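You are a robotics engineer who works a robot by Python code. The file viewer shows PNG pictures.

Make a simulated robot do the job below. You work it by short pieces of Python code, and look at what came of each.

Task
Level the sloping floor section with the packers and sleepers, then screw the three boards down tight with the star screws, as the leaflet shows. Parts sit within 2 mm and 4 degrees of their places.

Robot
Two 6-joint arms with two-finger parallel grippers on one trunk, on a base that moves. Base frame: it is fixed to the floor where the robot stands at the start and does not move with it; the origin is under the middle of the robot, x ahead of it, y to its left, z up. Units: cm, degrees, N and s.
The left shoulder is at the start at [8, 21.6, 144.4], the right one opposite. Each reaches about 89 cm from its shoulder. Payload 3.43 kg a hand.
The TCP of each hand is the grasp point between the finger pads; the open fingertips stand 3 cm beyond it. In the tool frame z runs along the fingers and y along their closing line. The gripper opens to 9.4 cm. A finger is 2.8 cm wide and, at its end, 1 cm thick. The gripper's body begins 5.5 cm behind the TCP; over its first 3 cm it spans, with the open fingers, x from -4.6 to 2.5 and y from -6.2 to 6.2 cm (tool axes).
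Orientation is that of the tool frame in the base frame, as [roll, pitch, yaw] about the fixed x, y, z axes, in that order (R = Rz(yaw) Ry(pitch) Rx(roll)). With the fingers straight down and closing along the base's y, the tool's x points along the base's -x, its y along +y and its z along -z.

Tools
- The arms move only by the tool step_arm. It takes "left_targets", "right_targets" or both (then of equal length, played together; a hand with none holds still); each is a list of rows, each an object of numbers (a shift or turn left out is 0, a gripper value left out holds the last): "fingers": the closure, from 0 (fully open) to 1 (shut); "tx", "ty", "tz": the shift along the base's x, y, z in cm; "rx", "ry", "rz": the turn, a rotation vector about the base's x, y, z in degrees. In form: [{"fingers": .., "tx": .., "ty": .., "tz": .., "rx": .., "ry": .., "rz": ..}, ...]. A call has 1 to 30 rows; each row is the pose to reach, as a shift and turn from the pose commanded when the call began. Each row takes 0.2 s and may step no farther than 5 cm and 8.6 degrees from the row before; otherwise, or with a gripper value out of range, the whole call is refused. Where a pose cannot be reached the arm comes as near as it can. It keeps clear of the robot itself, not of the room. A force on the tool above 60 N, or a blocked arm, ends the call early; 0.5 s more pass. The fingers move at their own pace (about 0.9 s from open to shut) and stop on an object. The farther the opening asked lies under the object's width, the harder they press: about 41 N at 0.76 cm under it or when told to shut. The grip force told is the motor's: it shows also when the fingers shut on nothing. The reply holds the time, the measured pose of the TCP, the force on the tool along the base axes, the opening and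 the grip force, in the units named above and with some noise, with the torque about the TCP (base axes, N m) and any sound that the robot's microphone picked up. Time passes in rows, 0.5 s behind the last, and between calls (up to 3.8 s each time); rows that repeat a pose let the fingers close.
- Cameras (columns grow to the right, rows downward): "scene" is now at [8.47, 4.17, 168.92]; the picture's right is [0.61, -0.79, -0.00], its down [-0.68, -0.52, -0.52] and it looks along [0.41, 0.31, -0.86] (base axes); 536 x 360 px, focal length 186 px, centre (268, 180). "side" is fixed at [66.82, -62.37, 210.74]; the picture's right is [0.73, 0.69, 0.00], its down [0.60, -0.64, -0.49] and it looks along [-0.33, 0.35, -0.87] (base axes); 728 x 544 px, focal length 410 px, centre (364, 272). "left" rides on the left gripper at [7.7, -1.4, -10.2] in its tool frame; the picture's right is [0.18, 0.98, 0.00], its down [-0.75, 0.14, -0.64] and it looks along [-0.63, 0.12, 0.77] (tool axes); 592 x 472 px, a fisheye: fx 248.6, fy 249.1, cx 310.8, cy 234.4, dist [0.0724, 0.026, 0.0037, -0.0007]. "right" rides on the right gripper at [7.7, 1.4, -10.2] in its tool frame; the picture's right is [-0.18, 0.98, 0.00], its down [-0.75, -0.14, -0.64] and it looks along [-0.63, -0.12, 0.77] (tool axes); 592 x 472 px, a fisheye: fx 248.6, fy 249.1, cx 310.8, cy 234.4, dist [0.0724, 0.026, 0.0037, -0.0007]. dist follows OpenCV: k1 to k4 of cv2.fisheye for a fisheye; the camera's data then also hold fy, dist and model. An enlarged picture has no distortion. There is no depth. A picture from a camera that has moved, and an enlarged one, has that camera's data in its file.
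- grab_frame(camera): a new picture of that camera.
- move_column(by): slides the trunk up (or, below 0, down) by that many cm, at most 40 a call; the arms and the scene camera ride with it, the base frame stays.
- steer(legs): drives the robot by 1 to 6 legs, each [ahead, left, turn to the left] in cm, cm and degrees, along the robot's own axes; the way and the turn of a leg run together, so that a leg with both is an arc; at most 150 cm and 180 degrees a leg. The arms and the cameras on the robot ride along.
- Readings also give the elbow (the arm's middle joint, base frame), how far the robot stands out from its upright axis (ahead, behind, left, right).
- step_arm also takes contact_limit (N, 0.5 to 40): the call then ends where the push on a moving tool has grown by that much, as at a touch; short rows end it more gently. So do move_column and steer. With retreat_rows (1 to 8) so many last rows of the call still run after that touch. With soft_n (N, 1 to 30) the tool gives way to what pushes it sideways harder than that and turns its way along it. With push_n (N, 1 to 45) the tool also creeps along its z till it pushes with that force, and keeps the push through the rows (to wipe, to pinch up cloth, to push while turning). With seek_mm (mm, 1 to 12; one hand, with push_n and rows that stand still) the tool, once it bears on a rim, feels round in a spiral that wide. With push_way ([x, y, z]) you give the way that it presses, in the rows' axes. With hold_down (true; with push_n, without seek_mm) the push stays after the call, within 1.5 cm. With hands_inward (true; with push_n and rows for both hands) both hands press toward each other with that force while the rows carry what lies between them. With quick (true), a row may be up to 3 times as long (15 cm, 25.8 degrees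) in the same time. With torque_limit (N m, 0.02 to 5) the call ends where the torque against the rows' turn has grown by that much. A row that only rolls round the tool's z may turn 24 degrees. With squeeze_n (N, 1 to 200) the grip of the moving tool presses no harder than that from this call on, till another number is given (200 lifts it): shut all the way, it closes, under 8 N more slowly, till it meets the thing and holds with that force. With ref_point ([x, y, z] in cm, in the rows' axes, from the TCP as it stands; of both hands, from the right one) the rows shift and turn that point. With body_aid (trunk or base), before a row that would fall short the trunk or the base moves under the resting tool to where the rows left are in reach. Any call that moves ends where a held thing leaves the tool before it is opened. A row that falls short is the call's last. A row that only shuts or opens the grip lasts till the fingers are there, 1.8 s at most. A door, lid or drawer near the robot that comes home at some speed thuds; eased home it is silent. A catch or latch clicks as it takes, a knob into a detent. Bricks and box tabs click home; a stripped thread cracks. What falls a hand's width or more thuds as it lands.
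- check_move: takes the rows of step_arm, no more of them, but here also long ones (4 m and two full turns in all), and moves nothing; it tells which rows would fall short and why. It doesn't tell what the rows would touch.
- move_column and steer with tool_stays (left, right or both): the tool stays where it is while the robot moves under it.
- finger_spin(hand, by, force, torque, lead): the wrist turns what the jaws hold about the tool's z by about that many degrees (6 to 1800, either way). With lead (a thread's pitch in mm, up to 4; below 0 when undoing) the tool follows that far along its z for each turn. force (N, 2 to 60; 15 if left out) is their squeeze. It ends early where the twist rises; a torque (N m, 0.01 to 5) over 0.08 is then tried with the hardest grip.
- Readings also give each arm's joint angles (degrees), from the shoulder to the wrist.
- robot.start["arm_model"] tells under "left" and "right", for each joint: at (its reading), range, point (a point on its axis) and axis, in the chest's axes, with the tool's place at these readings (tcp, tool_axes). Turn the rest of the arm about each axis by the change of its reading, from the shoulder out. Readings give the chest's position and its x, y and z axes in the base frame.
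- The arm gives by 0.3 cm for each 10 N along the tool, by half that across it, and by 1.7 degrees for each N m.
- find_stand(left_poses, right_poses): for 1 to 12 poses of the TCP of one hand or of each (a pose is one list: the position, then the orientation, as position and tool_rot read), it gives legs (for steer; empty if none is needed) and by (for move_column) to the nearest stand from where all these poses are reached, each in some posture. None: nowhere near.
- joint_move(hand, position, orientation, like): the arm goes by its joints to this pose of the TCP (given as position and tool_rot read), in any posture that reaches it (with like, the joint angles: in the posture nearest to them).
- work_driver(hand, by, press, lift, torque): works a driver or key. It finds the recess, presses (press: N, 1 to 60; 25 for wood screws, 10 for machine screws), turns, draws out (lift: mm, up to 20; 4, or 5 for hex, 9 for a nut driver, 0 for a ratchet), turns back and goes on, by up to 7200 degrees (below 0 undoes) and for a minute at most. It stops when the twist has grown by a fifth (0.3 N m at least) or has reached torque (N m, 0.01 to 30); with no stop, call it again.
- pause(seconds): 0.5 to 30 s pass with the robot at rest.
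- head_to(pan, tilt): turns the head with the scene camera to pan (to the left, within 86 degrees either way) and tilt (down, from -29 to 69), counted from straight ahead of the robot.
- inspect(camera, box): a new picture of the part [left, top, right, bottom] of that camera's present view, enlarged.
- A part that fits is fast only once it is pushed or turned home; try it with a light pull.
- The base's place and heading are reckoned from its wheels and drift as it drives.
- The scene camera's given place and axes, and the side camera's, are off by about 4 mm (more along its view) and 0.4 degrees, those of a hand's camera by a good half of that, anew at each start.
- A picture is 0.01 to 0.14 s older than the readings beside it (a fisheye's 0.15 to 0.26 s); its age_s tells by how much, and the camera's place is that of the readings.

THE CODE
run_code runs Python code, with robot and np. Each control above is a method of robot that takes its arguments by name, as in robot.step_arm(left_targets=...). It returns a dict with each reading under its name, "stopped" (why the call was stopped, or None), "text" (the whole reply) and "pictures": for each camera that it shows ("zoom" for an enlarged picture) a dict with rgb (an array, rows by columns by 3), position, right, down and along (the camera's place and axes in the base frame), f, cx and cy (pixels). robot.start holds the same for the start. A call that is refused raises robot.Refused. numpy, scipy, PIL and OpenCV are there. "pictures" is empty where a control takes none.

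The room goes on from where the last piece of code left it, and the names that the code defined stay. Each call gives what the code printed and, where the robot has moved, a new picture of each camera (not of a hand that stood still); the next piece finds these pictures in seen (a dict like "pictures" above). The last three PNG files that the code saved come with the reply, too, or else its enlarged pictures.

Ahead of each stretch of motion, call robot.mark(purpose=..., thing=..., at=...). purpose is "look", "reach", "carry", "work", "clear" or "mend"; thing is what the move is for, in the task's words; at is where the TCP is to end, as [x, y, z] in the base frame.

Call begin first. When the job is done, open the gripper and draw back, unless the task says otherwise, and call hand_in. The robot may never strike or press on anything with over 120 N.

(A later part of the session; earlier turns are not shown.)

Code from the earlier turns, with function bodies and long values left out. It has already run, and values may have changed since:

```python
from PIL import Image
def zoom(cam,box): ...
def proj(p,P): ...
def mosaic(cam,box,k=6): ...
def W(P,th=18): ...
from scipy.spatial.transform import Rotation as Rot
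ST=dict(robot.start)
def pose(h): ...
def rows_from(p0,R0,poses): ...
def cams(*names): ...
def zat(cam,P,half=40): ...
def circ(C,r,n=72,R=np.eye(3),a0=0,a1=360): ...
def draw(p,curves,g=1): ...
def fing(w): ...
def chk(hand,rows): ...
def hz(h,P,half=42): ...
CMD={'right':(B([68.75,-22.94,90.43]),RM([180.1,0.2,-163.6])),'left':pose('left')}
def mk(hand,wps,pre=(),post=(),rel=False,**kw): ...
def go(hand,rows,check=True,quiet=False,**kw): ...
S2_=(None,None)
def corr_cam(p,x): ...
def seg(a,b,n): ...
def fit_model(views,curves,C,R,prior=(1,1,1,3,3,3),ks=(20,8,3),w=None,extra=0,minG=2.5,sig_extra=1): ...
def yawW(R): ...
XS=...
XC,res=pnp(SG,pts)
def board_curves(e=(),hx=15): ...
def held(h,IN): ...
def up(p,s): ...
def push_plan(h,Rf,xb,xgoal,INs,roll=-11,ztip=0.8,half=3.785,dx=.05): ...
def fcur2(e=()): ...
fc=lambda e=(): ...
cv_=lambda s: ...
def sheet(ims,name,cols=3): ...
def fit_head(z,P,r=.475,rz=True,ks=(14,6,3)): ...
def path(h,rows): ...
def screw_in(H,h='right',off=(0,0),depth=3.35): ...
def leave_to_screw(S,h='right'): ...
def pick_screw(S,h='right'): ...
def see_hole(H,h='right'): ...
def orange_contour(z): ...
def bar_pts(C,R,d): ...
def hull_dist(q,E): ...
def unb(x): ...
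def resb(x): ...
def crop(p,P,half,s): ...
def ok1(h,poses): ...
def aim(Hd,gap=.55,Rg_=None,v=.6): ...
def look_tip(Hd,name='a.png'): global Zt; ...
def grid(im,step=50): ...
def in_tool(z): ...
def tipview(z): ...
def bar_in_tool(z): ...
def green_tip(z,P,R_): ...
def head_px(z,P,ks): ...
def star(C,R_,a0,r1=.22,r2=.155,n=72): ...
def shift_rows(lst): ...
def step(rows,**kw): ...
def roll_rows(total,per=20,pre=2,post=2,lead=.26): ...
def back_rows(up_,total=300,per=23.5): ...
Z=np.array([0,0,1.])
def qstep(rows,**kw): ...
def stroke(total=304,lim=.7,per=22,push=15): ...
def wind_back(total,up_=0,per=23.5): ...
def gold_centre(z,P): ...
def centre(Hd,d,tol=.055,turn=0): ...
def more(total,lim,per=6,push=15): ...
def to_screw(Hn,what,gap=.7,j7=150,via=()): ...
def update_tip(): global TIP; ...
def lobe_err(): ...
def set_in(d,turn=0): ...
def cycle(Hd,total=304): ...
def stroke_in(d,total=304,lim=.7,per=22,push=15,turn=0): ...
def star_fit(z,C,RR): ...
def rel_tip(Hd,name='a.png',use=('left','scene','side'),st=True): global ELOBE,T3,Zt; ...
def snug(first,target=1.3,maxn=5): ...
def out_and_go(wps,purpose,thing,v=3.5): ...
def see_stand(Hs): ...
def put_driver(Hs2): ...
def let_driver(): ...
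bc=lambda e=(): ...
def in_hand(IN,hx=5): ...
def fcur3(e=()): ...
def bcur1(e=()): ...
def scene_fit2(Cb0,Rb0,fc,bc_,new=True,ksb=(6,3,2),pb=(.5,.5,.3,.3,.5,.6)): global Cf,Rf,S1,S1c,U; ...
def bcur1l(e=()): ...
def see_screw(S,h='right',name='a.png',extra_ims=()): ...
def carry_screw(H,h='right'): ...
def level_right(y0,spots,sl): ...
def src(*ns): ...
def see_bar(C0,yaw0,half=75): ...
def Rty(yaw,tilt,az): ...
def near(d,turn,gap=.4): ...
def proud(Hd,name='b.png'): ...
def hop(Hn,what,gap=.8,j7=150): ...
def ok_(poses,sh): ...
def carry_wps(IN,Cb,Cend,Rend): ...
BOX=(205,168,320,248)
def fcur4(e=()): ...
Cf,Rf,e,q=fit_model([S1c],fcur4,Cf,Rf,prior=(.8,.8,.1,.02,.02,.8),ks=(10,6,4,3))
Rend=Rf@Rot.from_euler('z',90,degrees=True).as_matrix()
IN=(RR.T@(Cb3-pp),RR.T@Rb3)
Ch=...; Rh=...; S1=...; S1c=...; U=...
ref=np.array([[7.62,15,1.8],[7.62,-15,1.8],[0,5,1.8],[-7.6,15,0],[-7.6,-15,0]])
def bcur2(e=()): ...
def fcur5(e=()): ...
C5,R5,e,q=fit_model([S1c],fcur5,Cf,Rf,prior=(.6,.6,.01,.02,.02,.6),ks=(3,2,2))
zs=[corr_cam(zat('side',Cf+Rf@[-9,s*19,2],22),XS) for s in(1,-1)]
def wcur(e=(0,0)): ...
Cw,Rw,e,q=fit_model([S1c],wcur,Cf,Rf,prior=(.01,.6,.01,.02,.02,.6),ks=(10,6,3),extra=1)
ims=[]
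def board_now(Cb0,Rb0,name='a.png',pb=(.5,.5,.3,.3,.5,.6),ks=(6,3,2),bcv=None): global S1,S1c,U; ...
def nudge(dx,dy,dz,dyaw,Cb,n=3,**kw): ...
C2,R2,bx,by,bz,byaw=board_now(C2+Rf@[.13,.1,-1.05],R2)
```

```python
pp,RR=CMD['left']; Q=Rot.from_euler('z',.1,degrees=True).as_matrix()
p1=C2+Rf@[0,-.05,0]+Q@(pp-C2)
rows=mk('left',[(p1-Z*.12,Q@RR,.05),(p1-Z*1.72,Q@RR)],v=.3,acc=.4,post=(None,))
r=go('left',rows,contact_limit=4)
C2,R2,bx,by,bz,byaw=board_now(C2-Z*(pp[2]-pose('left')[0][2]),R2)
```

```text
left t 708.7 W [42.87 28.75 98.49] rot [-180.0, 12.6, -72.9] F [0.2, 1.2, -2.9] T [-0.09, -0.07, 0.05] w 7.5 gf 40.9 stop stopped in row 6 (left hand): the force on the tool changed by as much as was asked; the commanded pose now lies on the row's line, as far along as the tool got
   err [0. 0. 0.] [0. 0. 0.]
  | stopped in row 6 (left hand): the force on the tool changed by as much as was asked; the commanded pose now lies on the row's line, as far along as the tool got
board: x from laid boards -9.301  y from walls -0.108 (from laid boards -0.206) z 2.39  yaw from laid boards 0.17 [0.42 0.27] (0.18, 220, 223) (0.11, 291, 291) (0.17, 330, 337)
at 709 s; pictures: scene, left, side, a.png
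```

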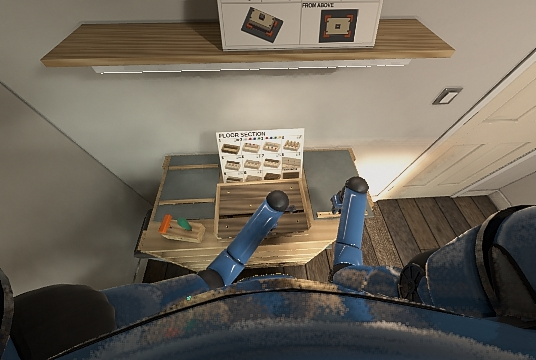

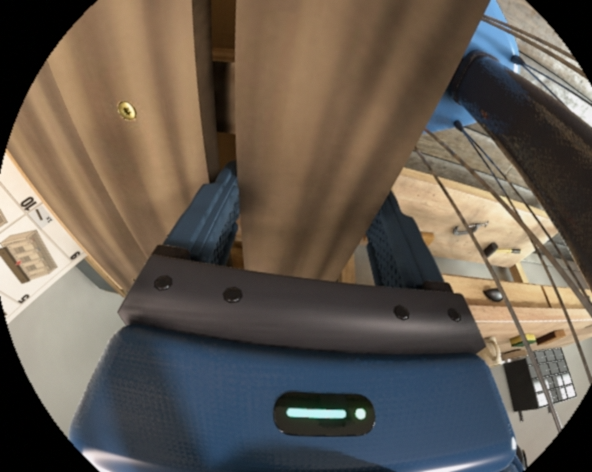

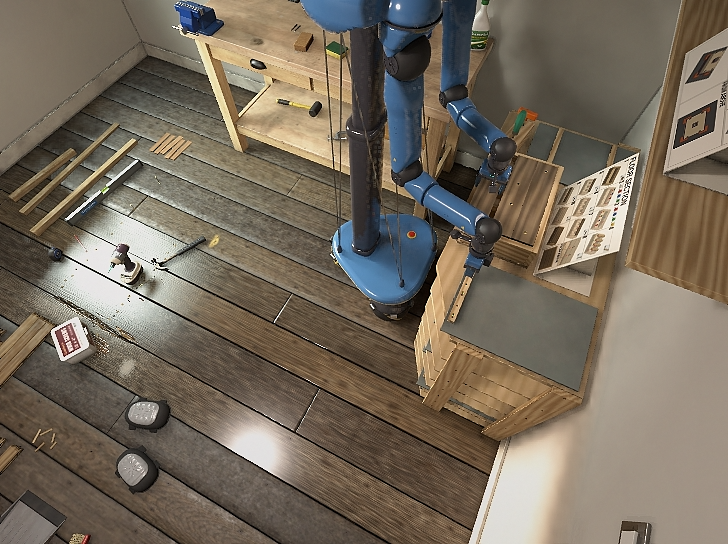

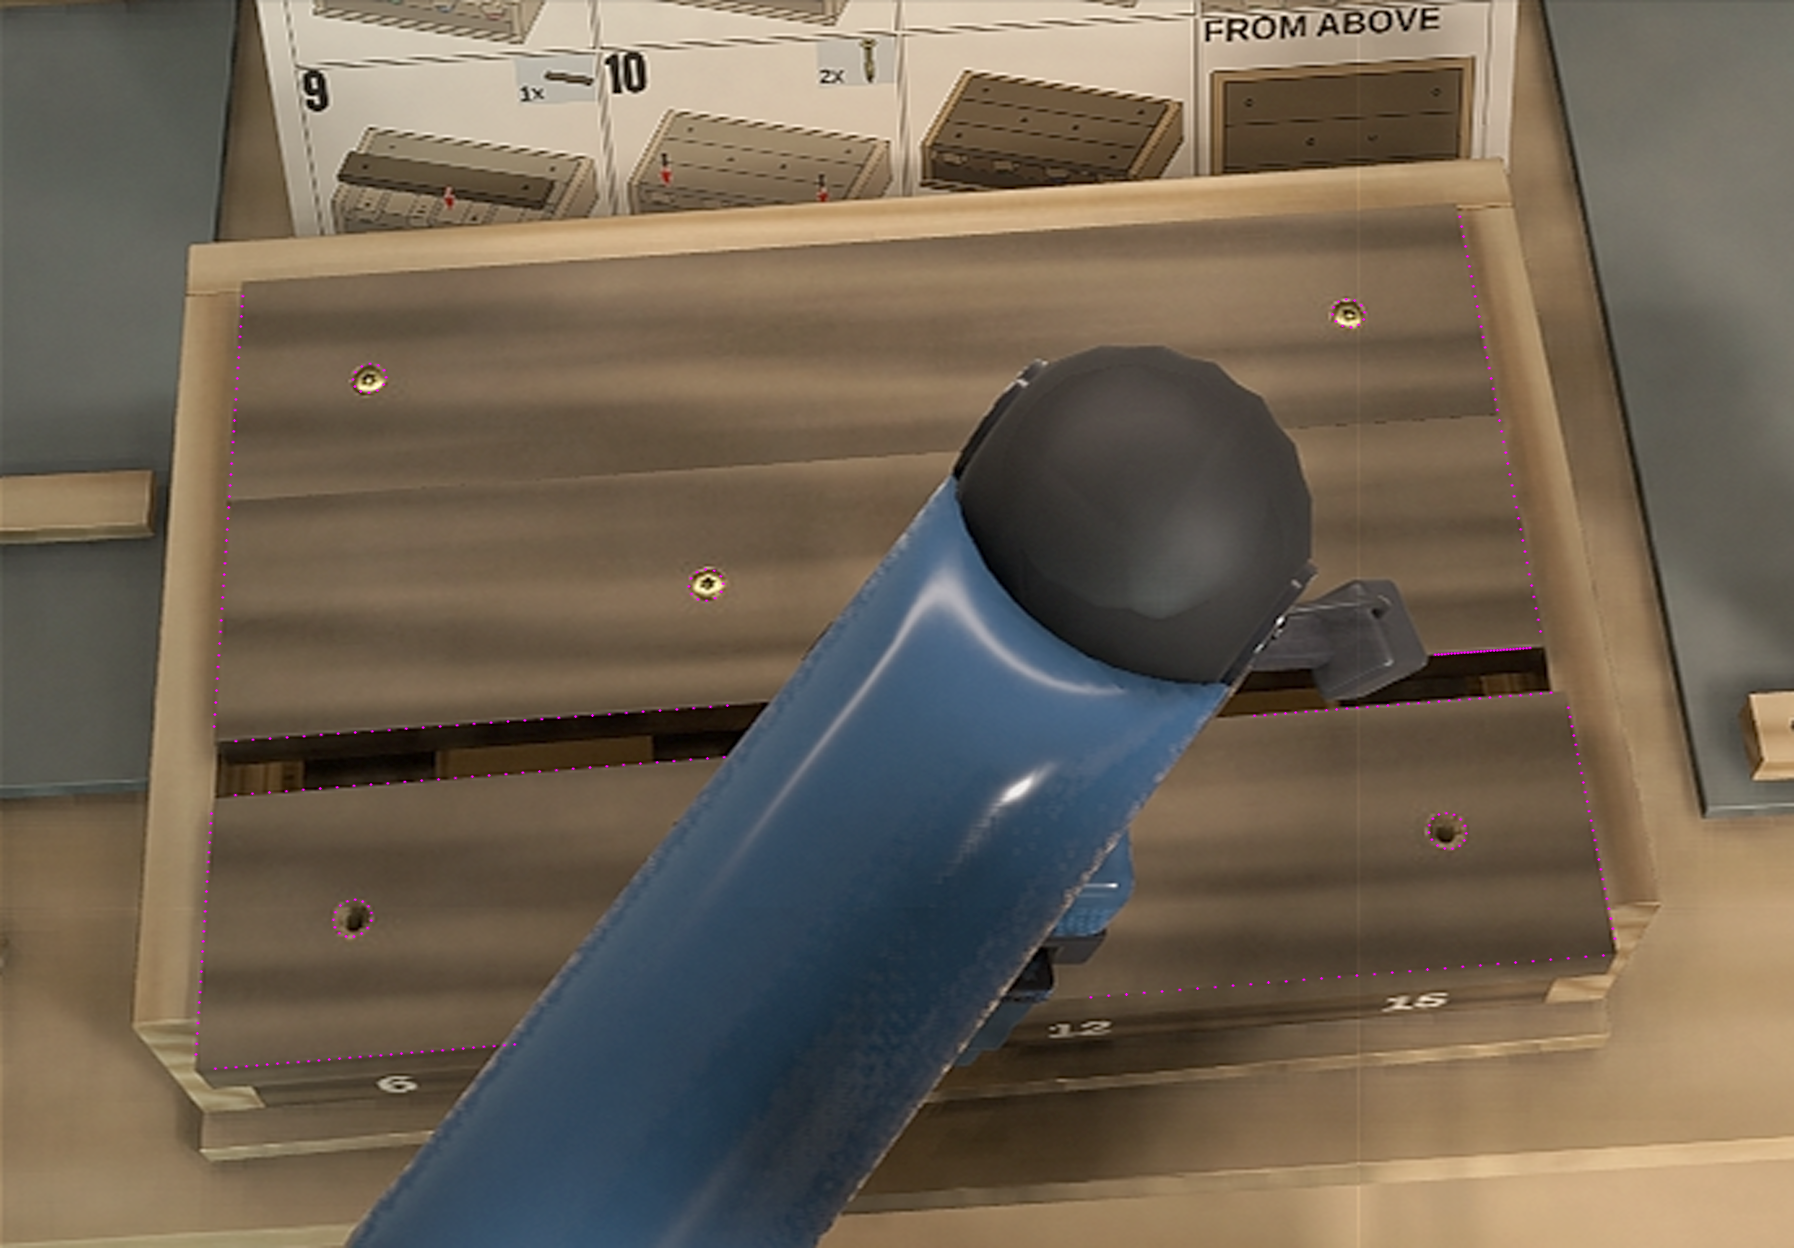

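```python
C2b,R2b,bx,by,bz,byaw=board_now(C2,R2,pb=(.5,.5,.3,.3,3,.6),ks=(4,3,2))
for s in(1,-1): print('end',s,Rw.T@(C2b+R2b@[s*19,0,-1.8]-Cw))
ims=[]
for P in([-12,19.2,1.6],[-5.5,19.2,1.6],[-12,-19.2,1.6],[-5.5,-19.2,1.6]):
    z_=crop(S1c,Cf+Rf@P,40,7)
    ims.append(draw(z_,[seg(Cw+Rw@[-12,s*19.1,1.2],Cw+Rw@[11,s*19.1,1.2],60) for s in(1,-1)],.8))
sheet(ims,'b.png',2)
pp,RR=pose('left'); Ch,Rh=held('left',IN)
V=[hz('left',Ch+Rh@[x,0,0],hf) for x,hf in((6,70),(-3,100),(-8,100))]
Cb4,Rb4,e,q=fit_model(V,board_curves,Ch,Rh,prior=(.01,.3,.3,1,4,1),ks=(10,6,3),w=ST['left_grip_width'])
print('by hand camera',W(Cb4),yawW(Rb4),np.degrees(W(Rb4[:,2])[:2]),q,'| as gripped',W(Ch),np.degrees(W(Rh[:,2])[:2]))
zr=zoom('right',[430,0,592,162]); Image.fromarray(zr['rgb']).save('c.png')
```

```text
board: x from laid boards -9.304  y from walls -0.071 (from laid boards -0.175) z 2.39  yaw from laid boards 0.05 [0.42 0.74] (0.18, 219, 224) (0.11, 292, 292) (0.12, 327, 334)
end 1 [-9.2  18.89  0.33]
end -1 [ -9.38 -19.1    0.86]
by hand camera [42.92 29.58 97.39] 89.15518791649741 [0.05 1.52] (0.11, 177, 179) | as gripped [42.92 29.58 97.4 ] [0.04 0.69]
at 709 s; pictures: a.png, b.png, c.png
```

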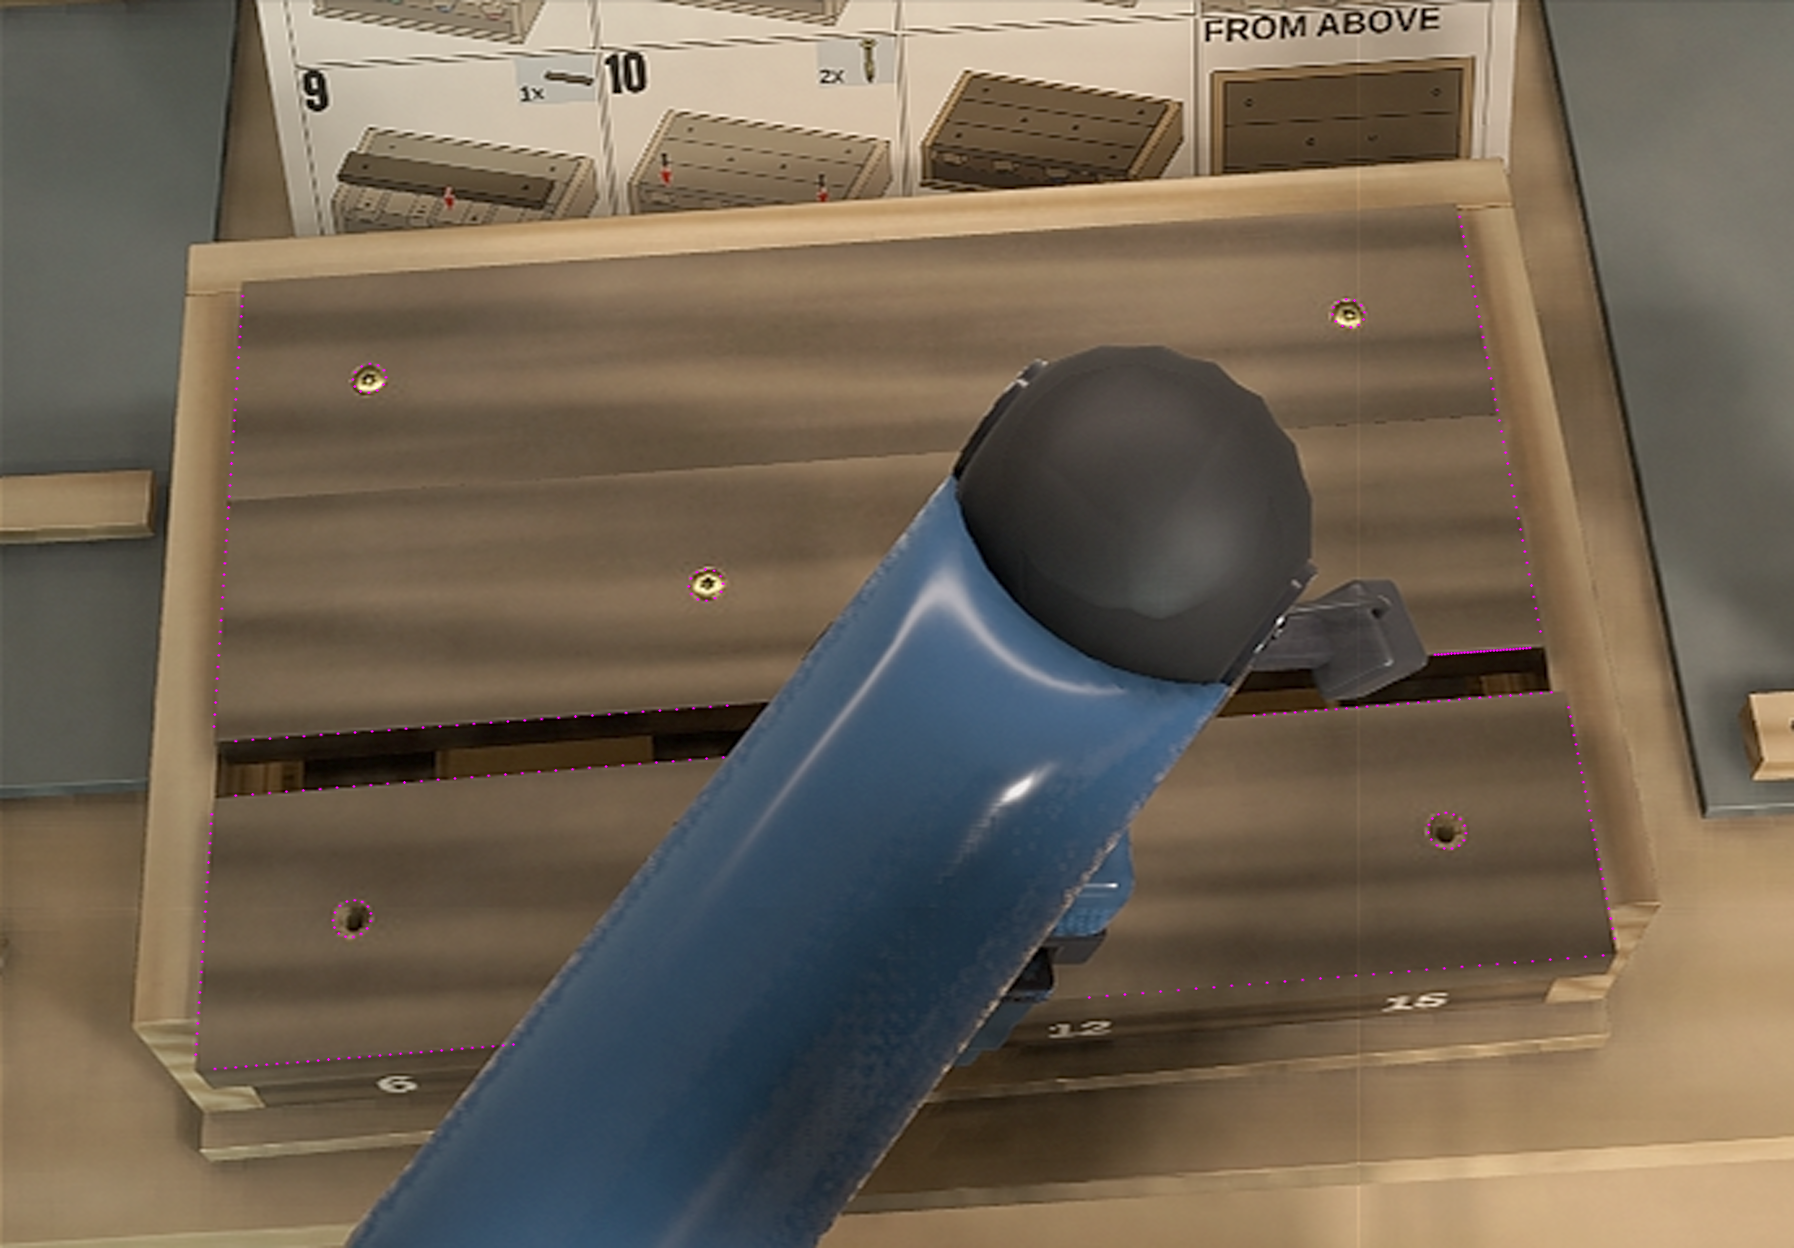

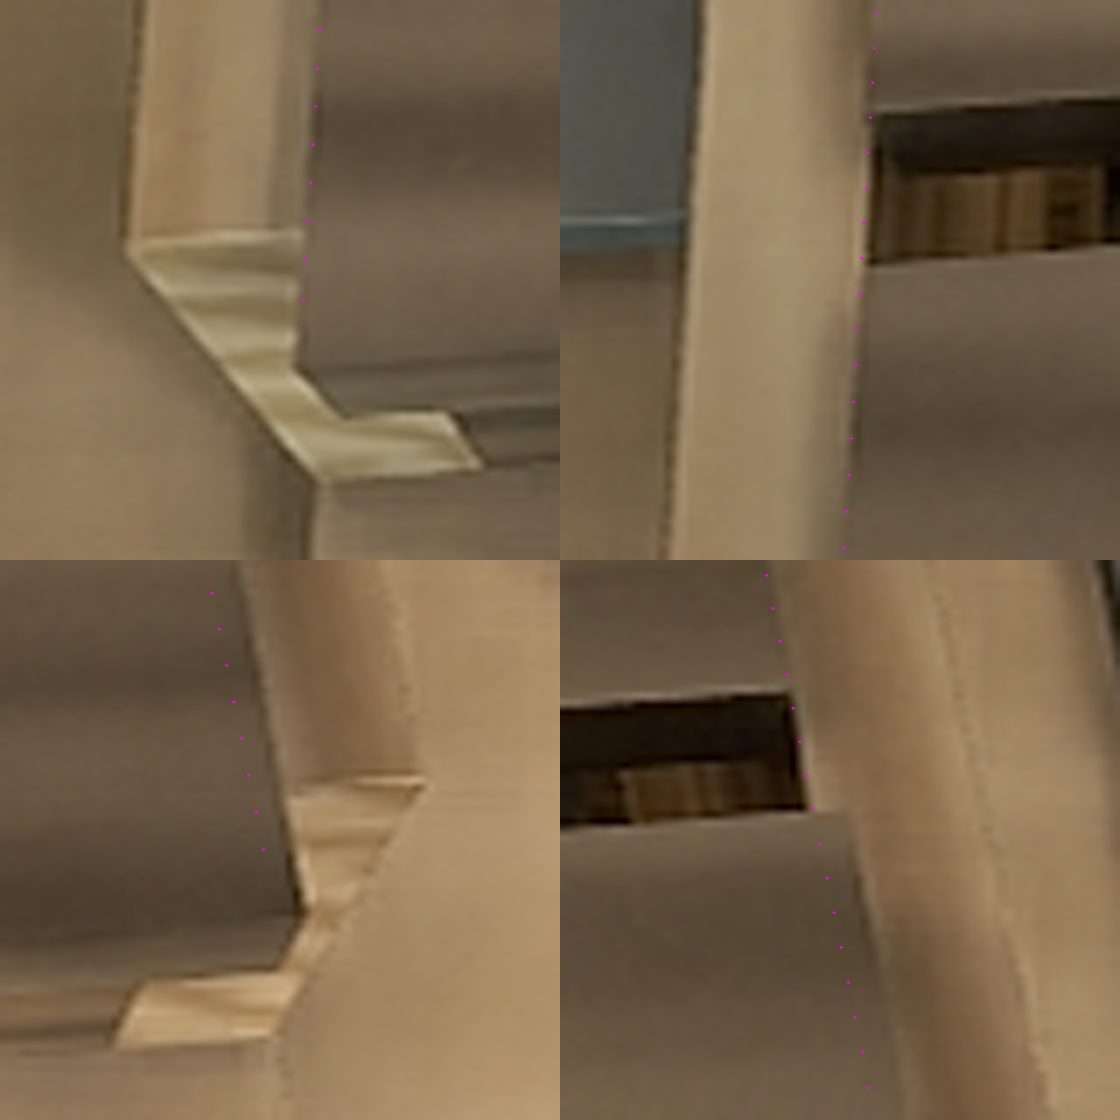

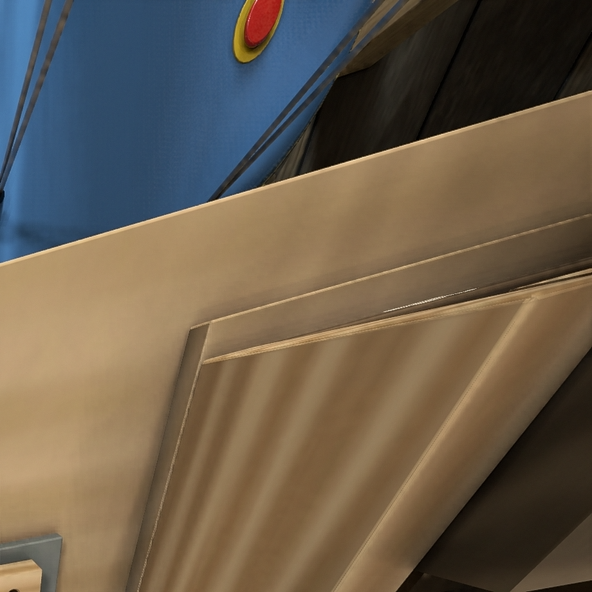

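```python
pp,RR=pose('left'); CMD['left']=(pp,RR)
Cc=Cb4.copy(); s=Rf@[0,.13,0]
def rot_about(a): 
    Q=Rot.from_rotvec(Rf[:,0]*a,degrees=True).as_matrix(); return Cc+Q@(pp-Cc),Q@RR
ps=[(pp+s+Z*.03,RR,None),(pp+s+Z*.03,RR,None)]
for k in(1,2,3,4):
    p_,R_=rot_about(1.1*k/4); ps.append((p_+s-Z*.72*k/4,R_,None))
ps+=[ps[-1]]
robot.mark(purpose='mend',thing='front board',at=ps[-1][0].tolist())
r=go('left',rows_from(pp,RR,ps),contact_limit=6)
C2,R2,bx,by,bz,byaw=board_now(C2b+s-Z*(pp[2]-pose('left')[0][2]),Rend,pb=(.5,.5,.3,.3,1.5,.6),ks=(6,3,2))
for s_ in(1,-1): print('end',s_,Rw.T@(C2+R2@[s_*19,0,-1.8]-Cw))
```

```text
left t 710.8 W [42.96 28.76 97.87] rot [180.0, 14.3, -72.3] F [1.0, -0.8, -2.1] T [0.01, 0.04, 0.02] w 7.5 gf 40.8 stop stopped in row 7 (left hand): the force on the tool changed by as much as was asked; the commanded pose now lies on the row's line, as far along as the tool got
   err [0. 0. 0.] [0. 0. 0.]
  | stopped in row 7 (left hand): the force on the tool changed by as much as was asked; the commanded pose now lies on the row's line, as far along as the tool got
board: x from laid boards -9.314  y from walls 0.063 (from laid boards -0.042) z 1.95  yaw from laid boards 0.11 [0.13 0.06] (0.17, 206, 207) (0.13, 293, 295) (0.12, 343, 351)
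end 1 [-9.22 19.05  0.11]
end -1 [ -9.36 -18.95   0.19]
at 711 s; pictures: scene, left, side, a.png
```

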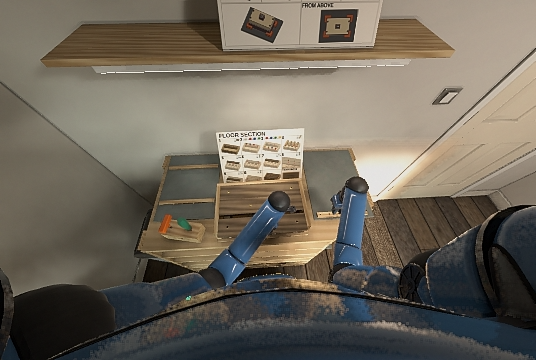

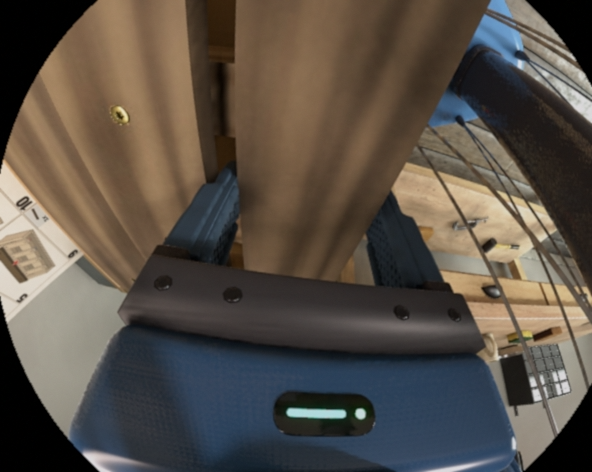

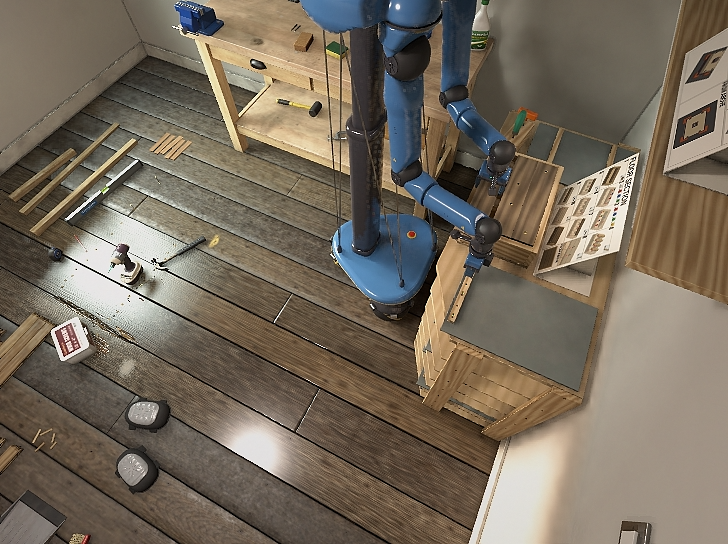

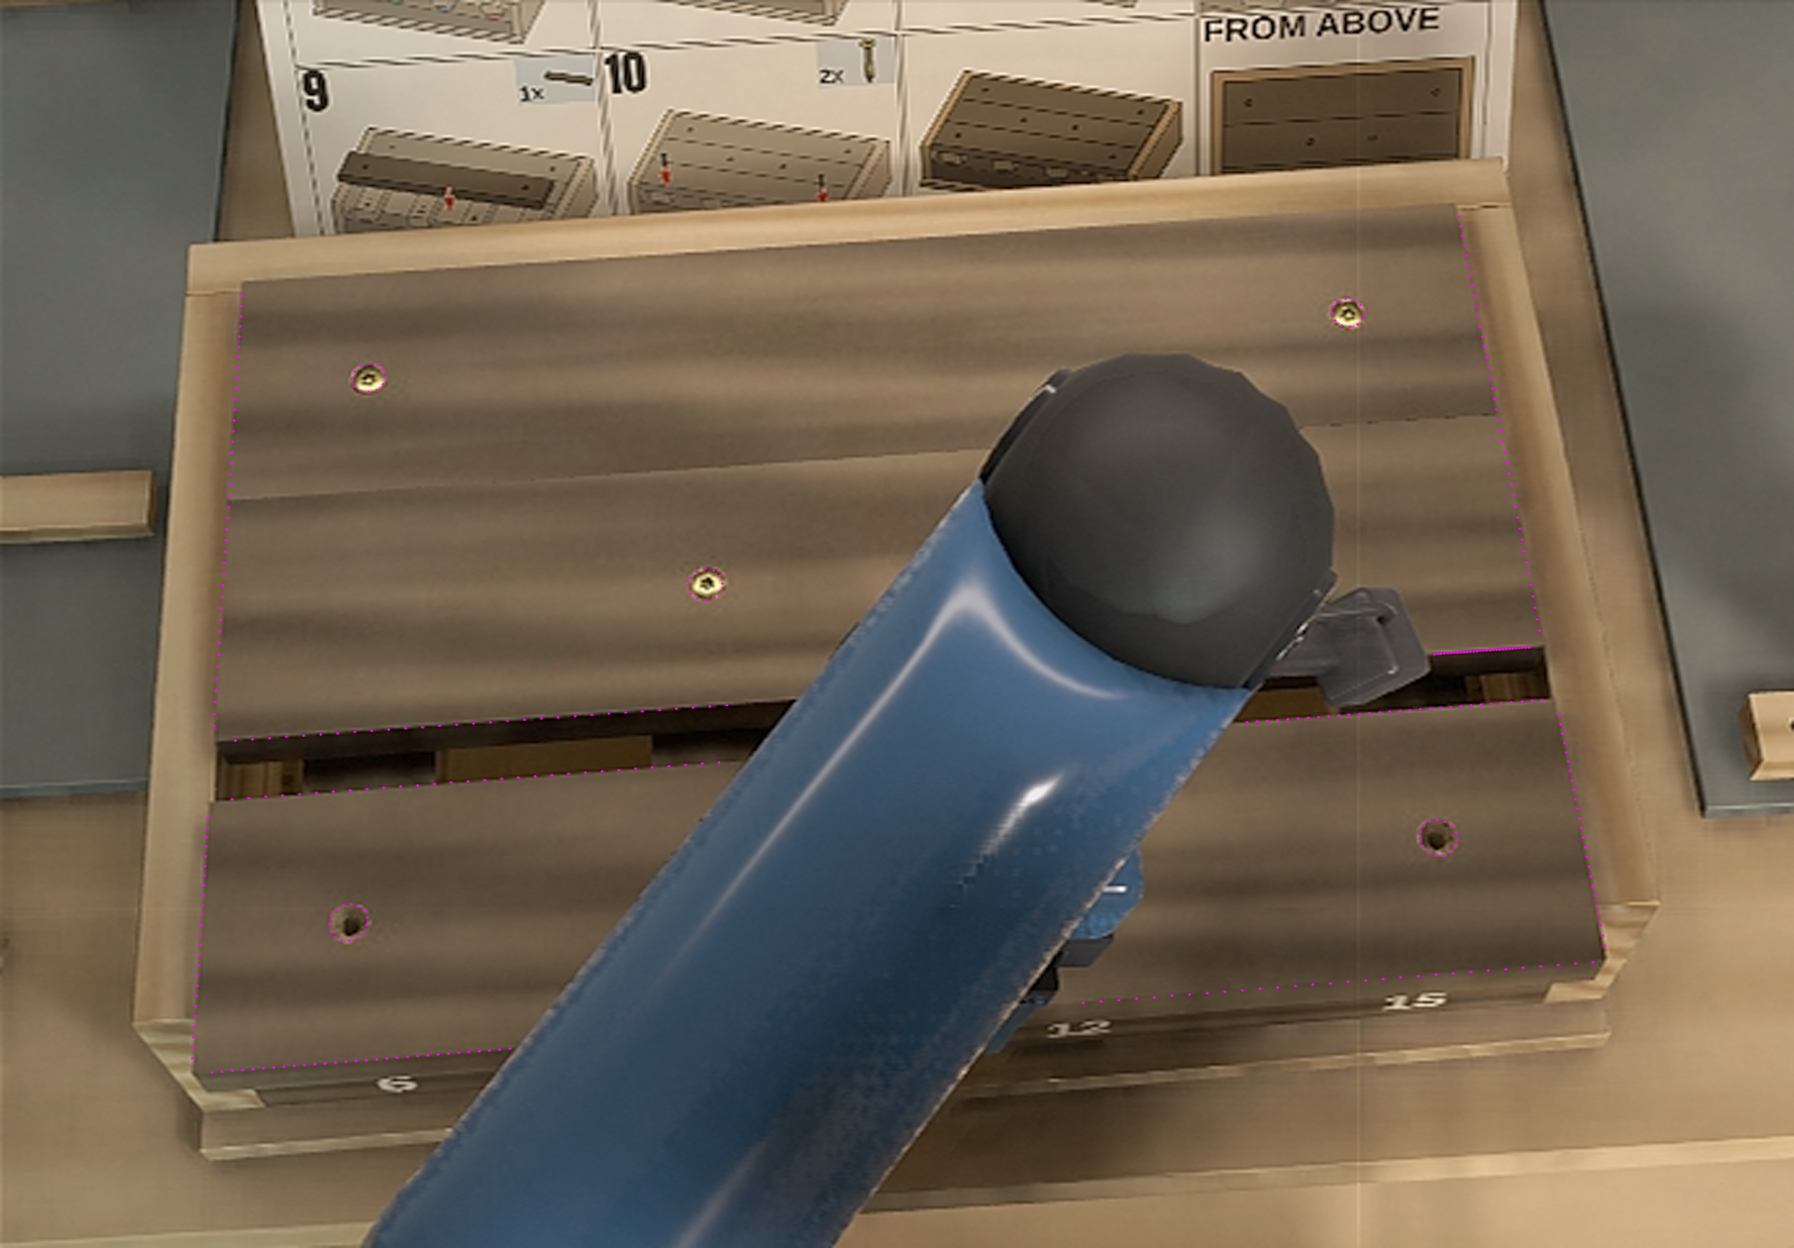

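```python
robot.mark(purpose='carry',thing='front board',at=(pose('left')[0]-Z*.1).tolist())
c=Rf@[0,-.055,-.1]
rows=shift_rows([(c,0),(c,0),(c,0),(c,0)]); rows[-1]['fingers']=fing(8.05)
r=go('left',rows)
C2,R2,bx,by,bz,byaw=board_now(C2+c,Rend,pb=(.5,.5,.3,.3,.5,.6),ks=(4,3,2))
pp,RR=pose('left'); INs=(RR.T@(C2-pp),RR.T@R2); print(INs[0])
rows,pe=push_plan('left',Rf,bx,-7.57+.12,INs,ztip=.7)
print(len(rows),chk('left',rows))
w1=ST['left_grip_width']
for p_,R_ in path('left',rows):
    f=lambda a:np.round(Rf.T@(p_+R_@np.array(a)-Cf),2)
    print('front pad tip',f([0,w1/2,2.85]),'back tip outer',f([1.4,-w1/2-1.1,3]),f([-1.4,-w1/2-1.1,3]),'back inner',f([1.4,-w1/2,3]))
```

```text
left t 712.1 W [42.94 28.61 97.82] rot [179.9, 14.3, -72.4] F [-0.2, 0.2, -0.4] T [0.02, -0.01, -0.02] w 8.09 gf 0.0 stop None
   err [-0.02 -0.1   0.05] [ 0.    0.1  -0.08]
board: x from laid boards -9.291  y from walls -0.000 (from laid boards -0.099) z 1.92  yaw from laid boards 0.14 [ 0.13 -0.04] (0.17, 202, 208) (0.12, 284, 284) (0.12, 347, 359)
[-0.68  0.17  1.03]
15 every row is in reach
front pad tip [-13.13  -0.09   0.  ] back tip outer [-3.93 -1.41 -0.25] [-3.95  1.33  0.37] back inner [-5.03 -1.41 -0.27]
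front pad tip [-13.12  -0.02   0.17] back tip outer [-3.93 -1.4   0.38] [-3.96  1.36  0.85] back inner [-5.03 -1.4   0.31]
front pad tip [-13.12   0.03   0.35] back tip outer [-3.95 -1.38  1.03] [-3.97  1.41  1.34] back inner [-5.04 -1.37  0.91]
front pad tip [-13.1    0.07   0.54] back tip outer [-3.98 -1.34  1.69] [-4.    1.46  1.85] back inner [-5.07 -1.34  1.53]
front pad tip [-13.08   0.09   0.71] back tip outer [-4.02 -1.3   2.23] [-4.02  1.5   2.27] back inner [-5.1  -1.3   2.03]
front pad tip [-13.08   0.1    0.77] back tip outer [-4.03 -1.28  2.41] [-4.03  1.52  2.41] back inner [-5.11 -1.28  2.2 ]
front pad tip [-12.76   0.1    0.77] back tip outer [-3.72 -1.28  2.41] [-3.72  1.52  2.41] back inner [-4.8  -1.28  2.2 ]
front pad tip [-12.45   0.1    0.77] back tip outer [-3.4  -1.28  2.41] [-3.41  1.52  2.41] back inner [-4.48 -1.28  2.2 ]
front pad tip [-12.14   0.1    0.77] back tip outer [-3.09 -1.28  2.41] [-3.1   1.52  2.41] back inner [-4.17 -1.28  2.2 ]
front pad tip [-11.83   0.1    0.77] back tip outer [-2.78 -1.28  2.41] [-2.79  1.52  2.41] back inner [-3.86 -1.28  2.2 ]
front pad tip [-11.52   0.1    0.77] back tip outer [-2.47 -1.28  2.41] [-2.47  1.52  2.41] back inner [-3.55 -1.28  2.2 ]
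front pad tip [-11.2    0.1    0.77] back tip outer [-2.16 -1.28  2.41] [-2.16  1.52  2.41] back inner [-3.24 -1.28  2.2 ]
front pad tip [-11.03   0.1    0.77] back tip outer [-1.98 -1.28  2.41] [-1.98  1.52  2.41] back inner [-3.06 -1.28  2.2 ]
front pad tip [-11.03   0.1    0.77] back tip outer [-1.98 -1.28  2.41] [-1.98  1.52  2.41] back inner [-3.06 -1.28  2.2 ]
front pad tip [-11.03   0.1    0.77] back tip outer [-1.98 -1.28  2.41] [-1.98  1.52  2.41] back inner [-3.06 -1.28  2.2 ]
at 712 s; pictures: scene, left, side, a.png
```

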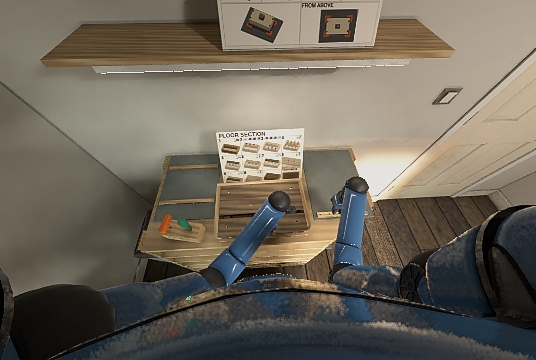

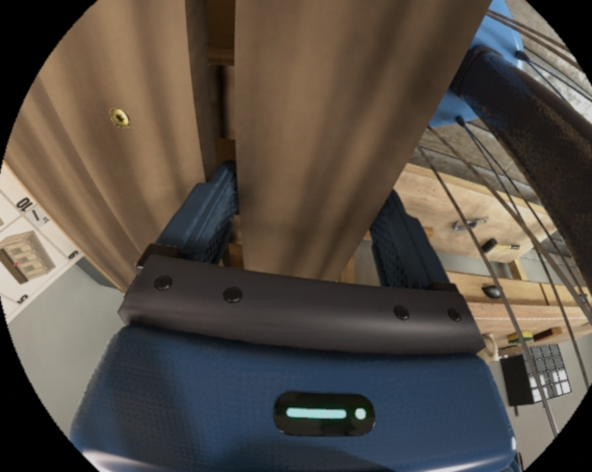

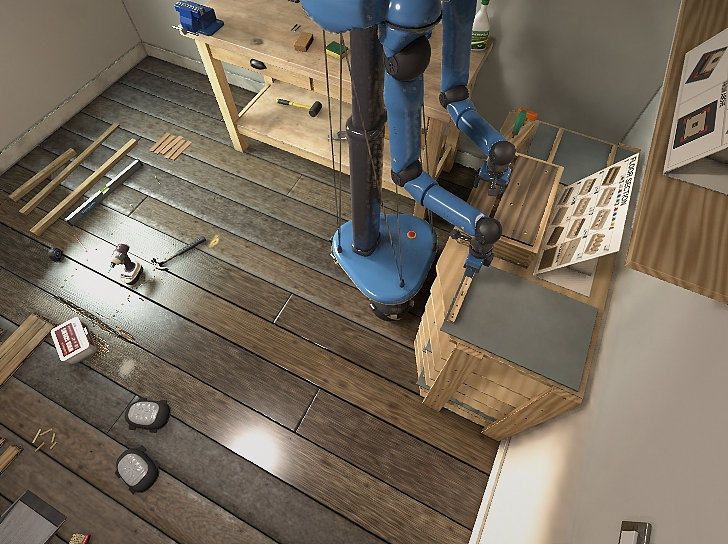

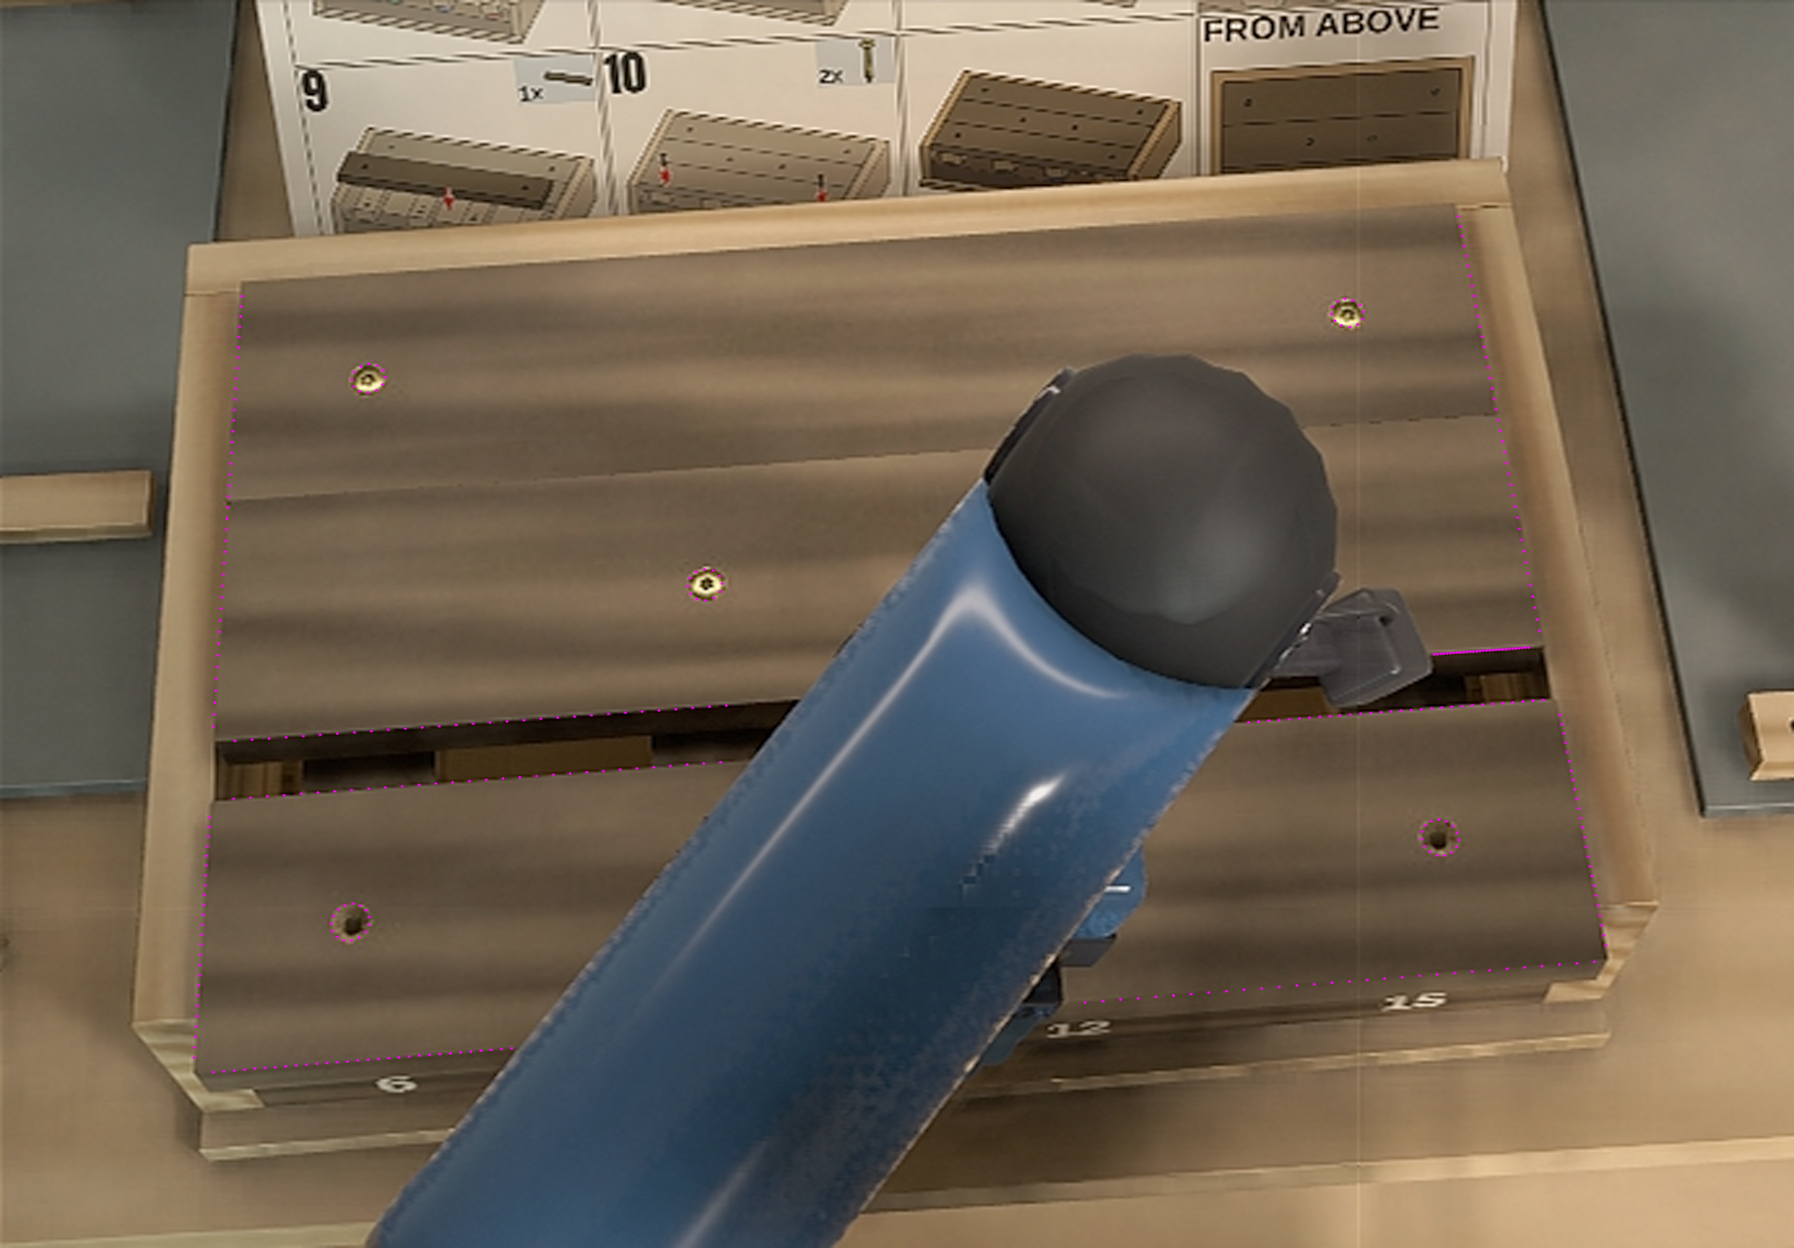

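```python
robot.mark(purpose='work',thing='front board',at=pe.tolist())
r=go('left',rows,contact_limit=7)
def bcur3(e=()):
    L=19; w=3.785
    return [(seg([a,w,0],[b,w,0],60),.4) for a,b in((9,18.6),(-18.6,-4.5))]+[(seg([s*L,-3.3,0],[s*L,3.5,0],50),1) for s in(-1,1)]+[(circ([s*15,0,0],.515,30),1) for s in(-1,1)]
fcur5_old=fcur5
def fcur5(e=()):
    return [(circ([7.62,s*15,1.8],.5,24),.7) for s in(-1,1)]+[(circ([0,5,1.8],.5,24),.7)]+[(seg([-3.3,s*19,1.8],[11,s*19,1.8],80),.5) for s in(-1,1)]
C2,R2,bx,by,bz,byaw=board_now(C2+Rf@[1.72,0,0],Rend,pb=(.5,.5,.3,.3,.5,.6),ks=(6,3,2),bcv=bcur3)
```

```text
left t 715.3 W [44.26 29.53 99.5 ] rot [-169.0, 0.1, -72.6] F [-1.7, -1.6, -0.8] T [-0.04, 0.06, 0.02] w 8.11 gf 0.8 stop None
   err [-0.18 -0.08  0.08] [ 0.12  0.07 -0.17]
board: x from laid boards -7.556  y from walls -0.025 (from laid boards -0.082) z 1.93  yaw from laid boards -0.21 [ 0.13 -0.12] (0.16, 201, 203) (0.27, 173, 177) (0.15, 202, 207)
at 715 s; pictures: scene, left, side, a.png
```

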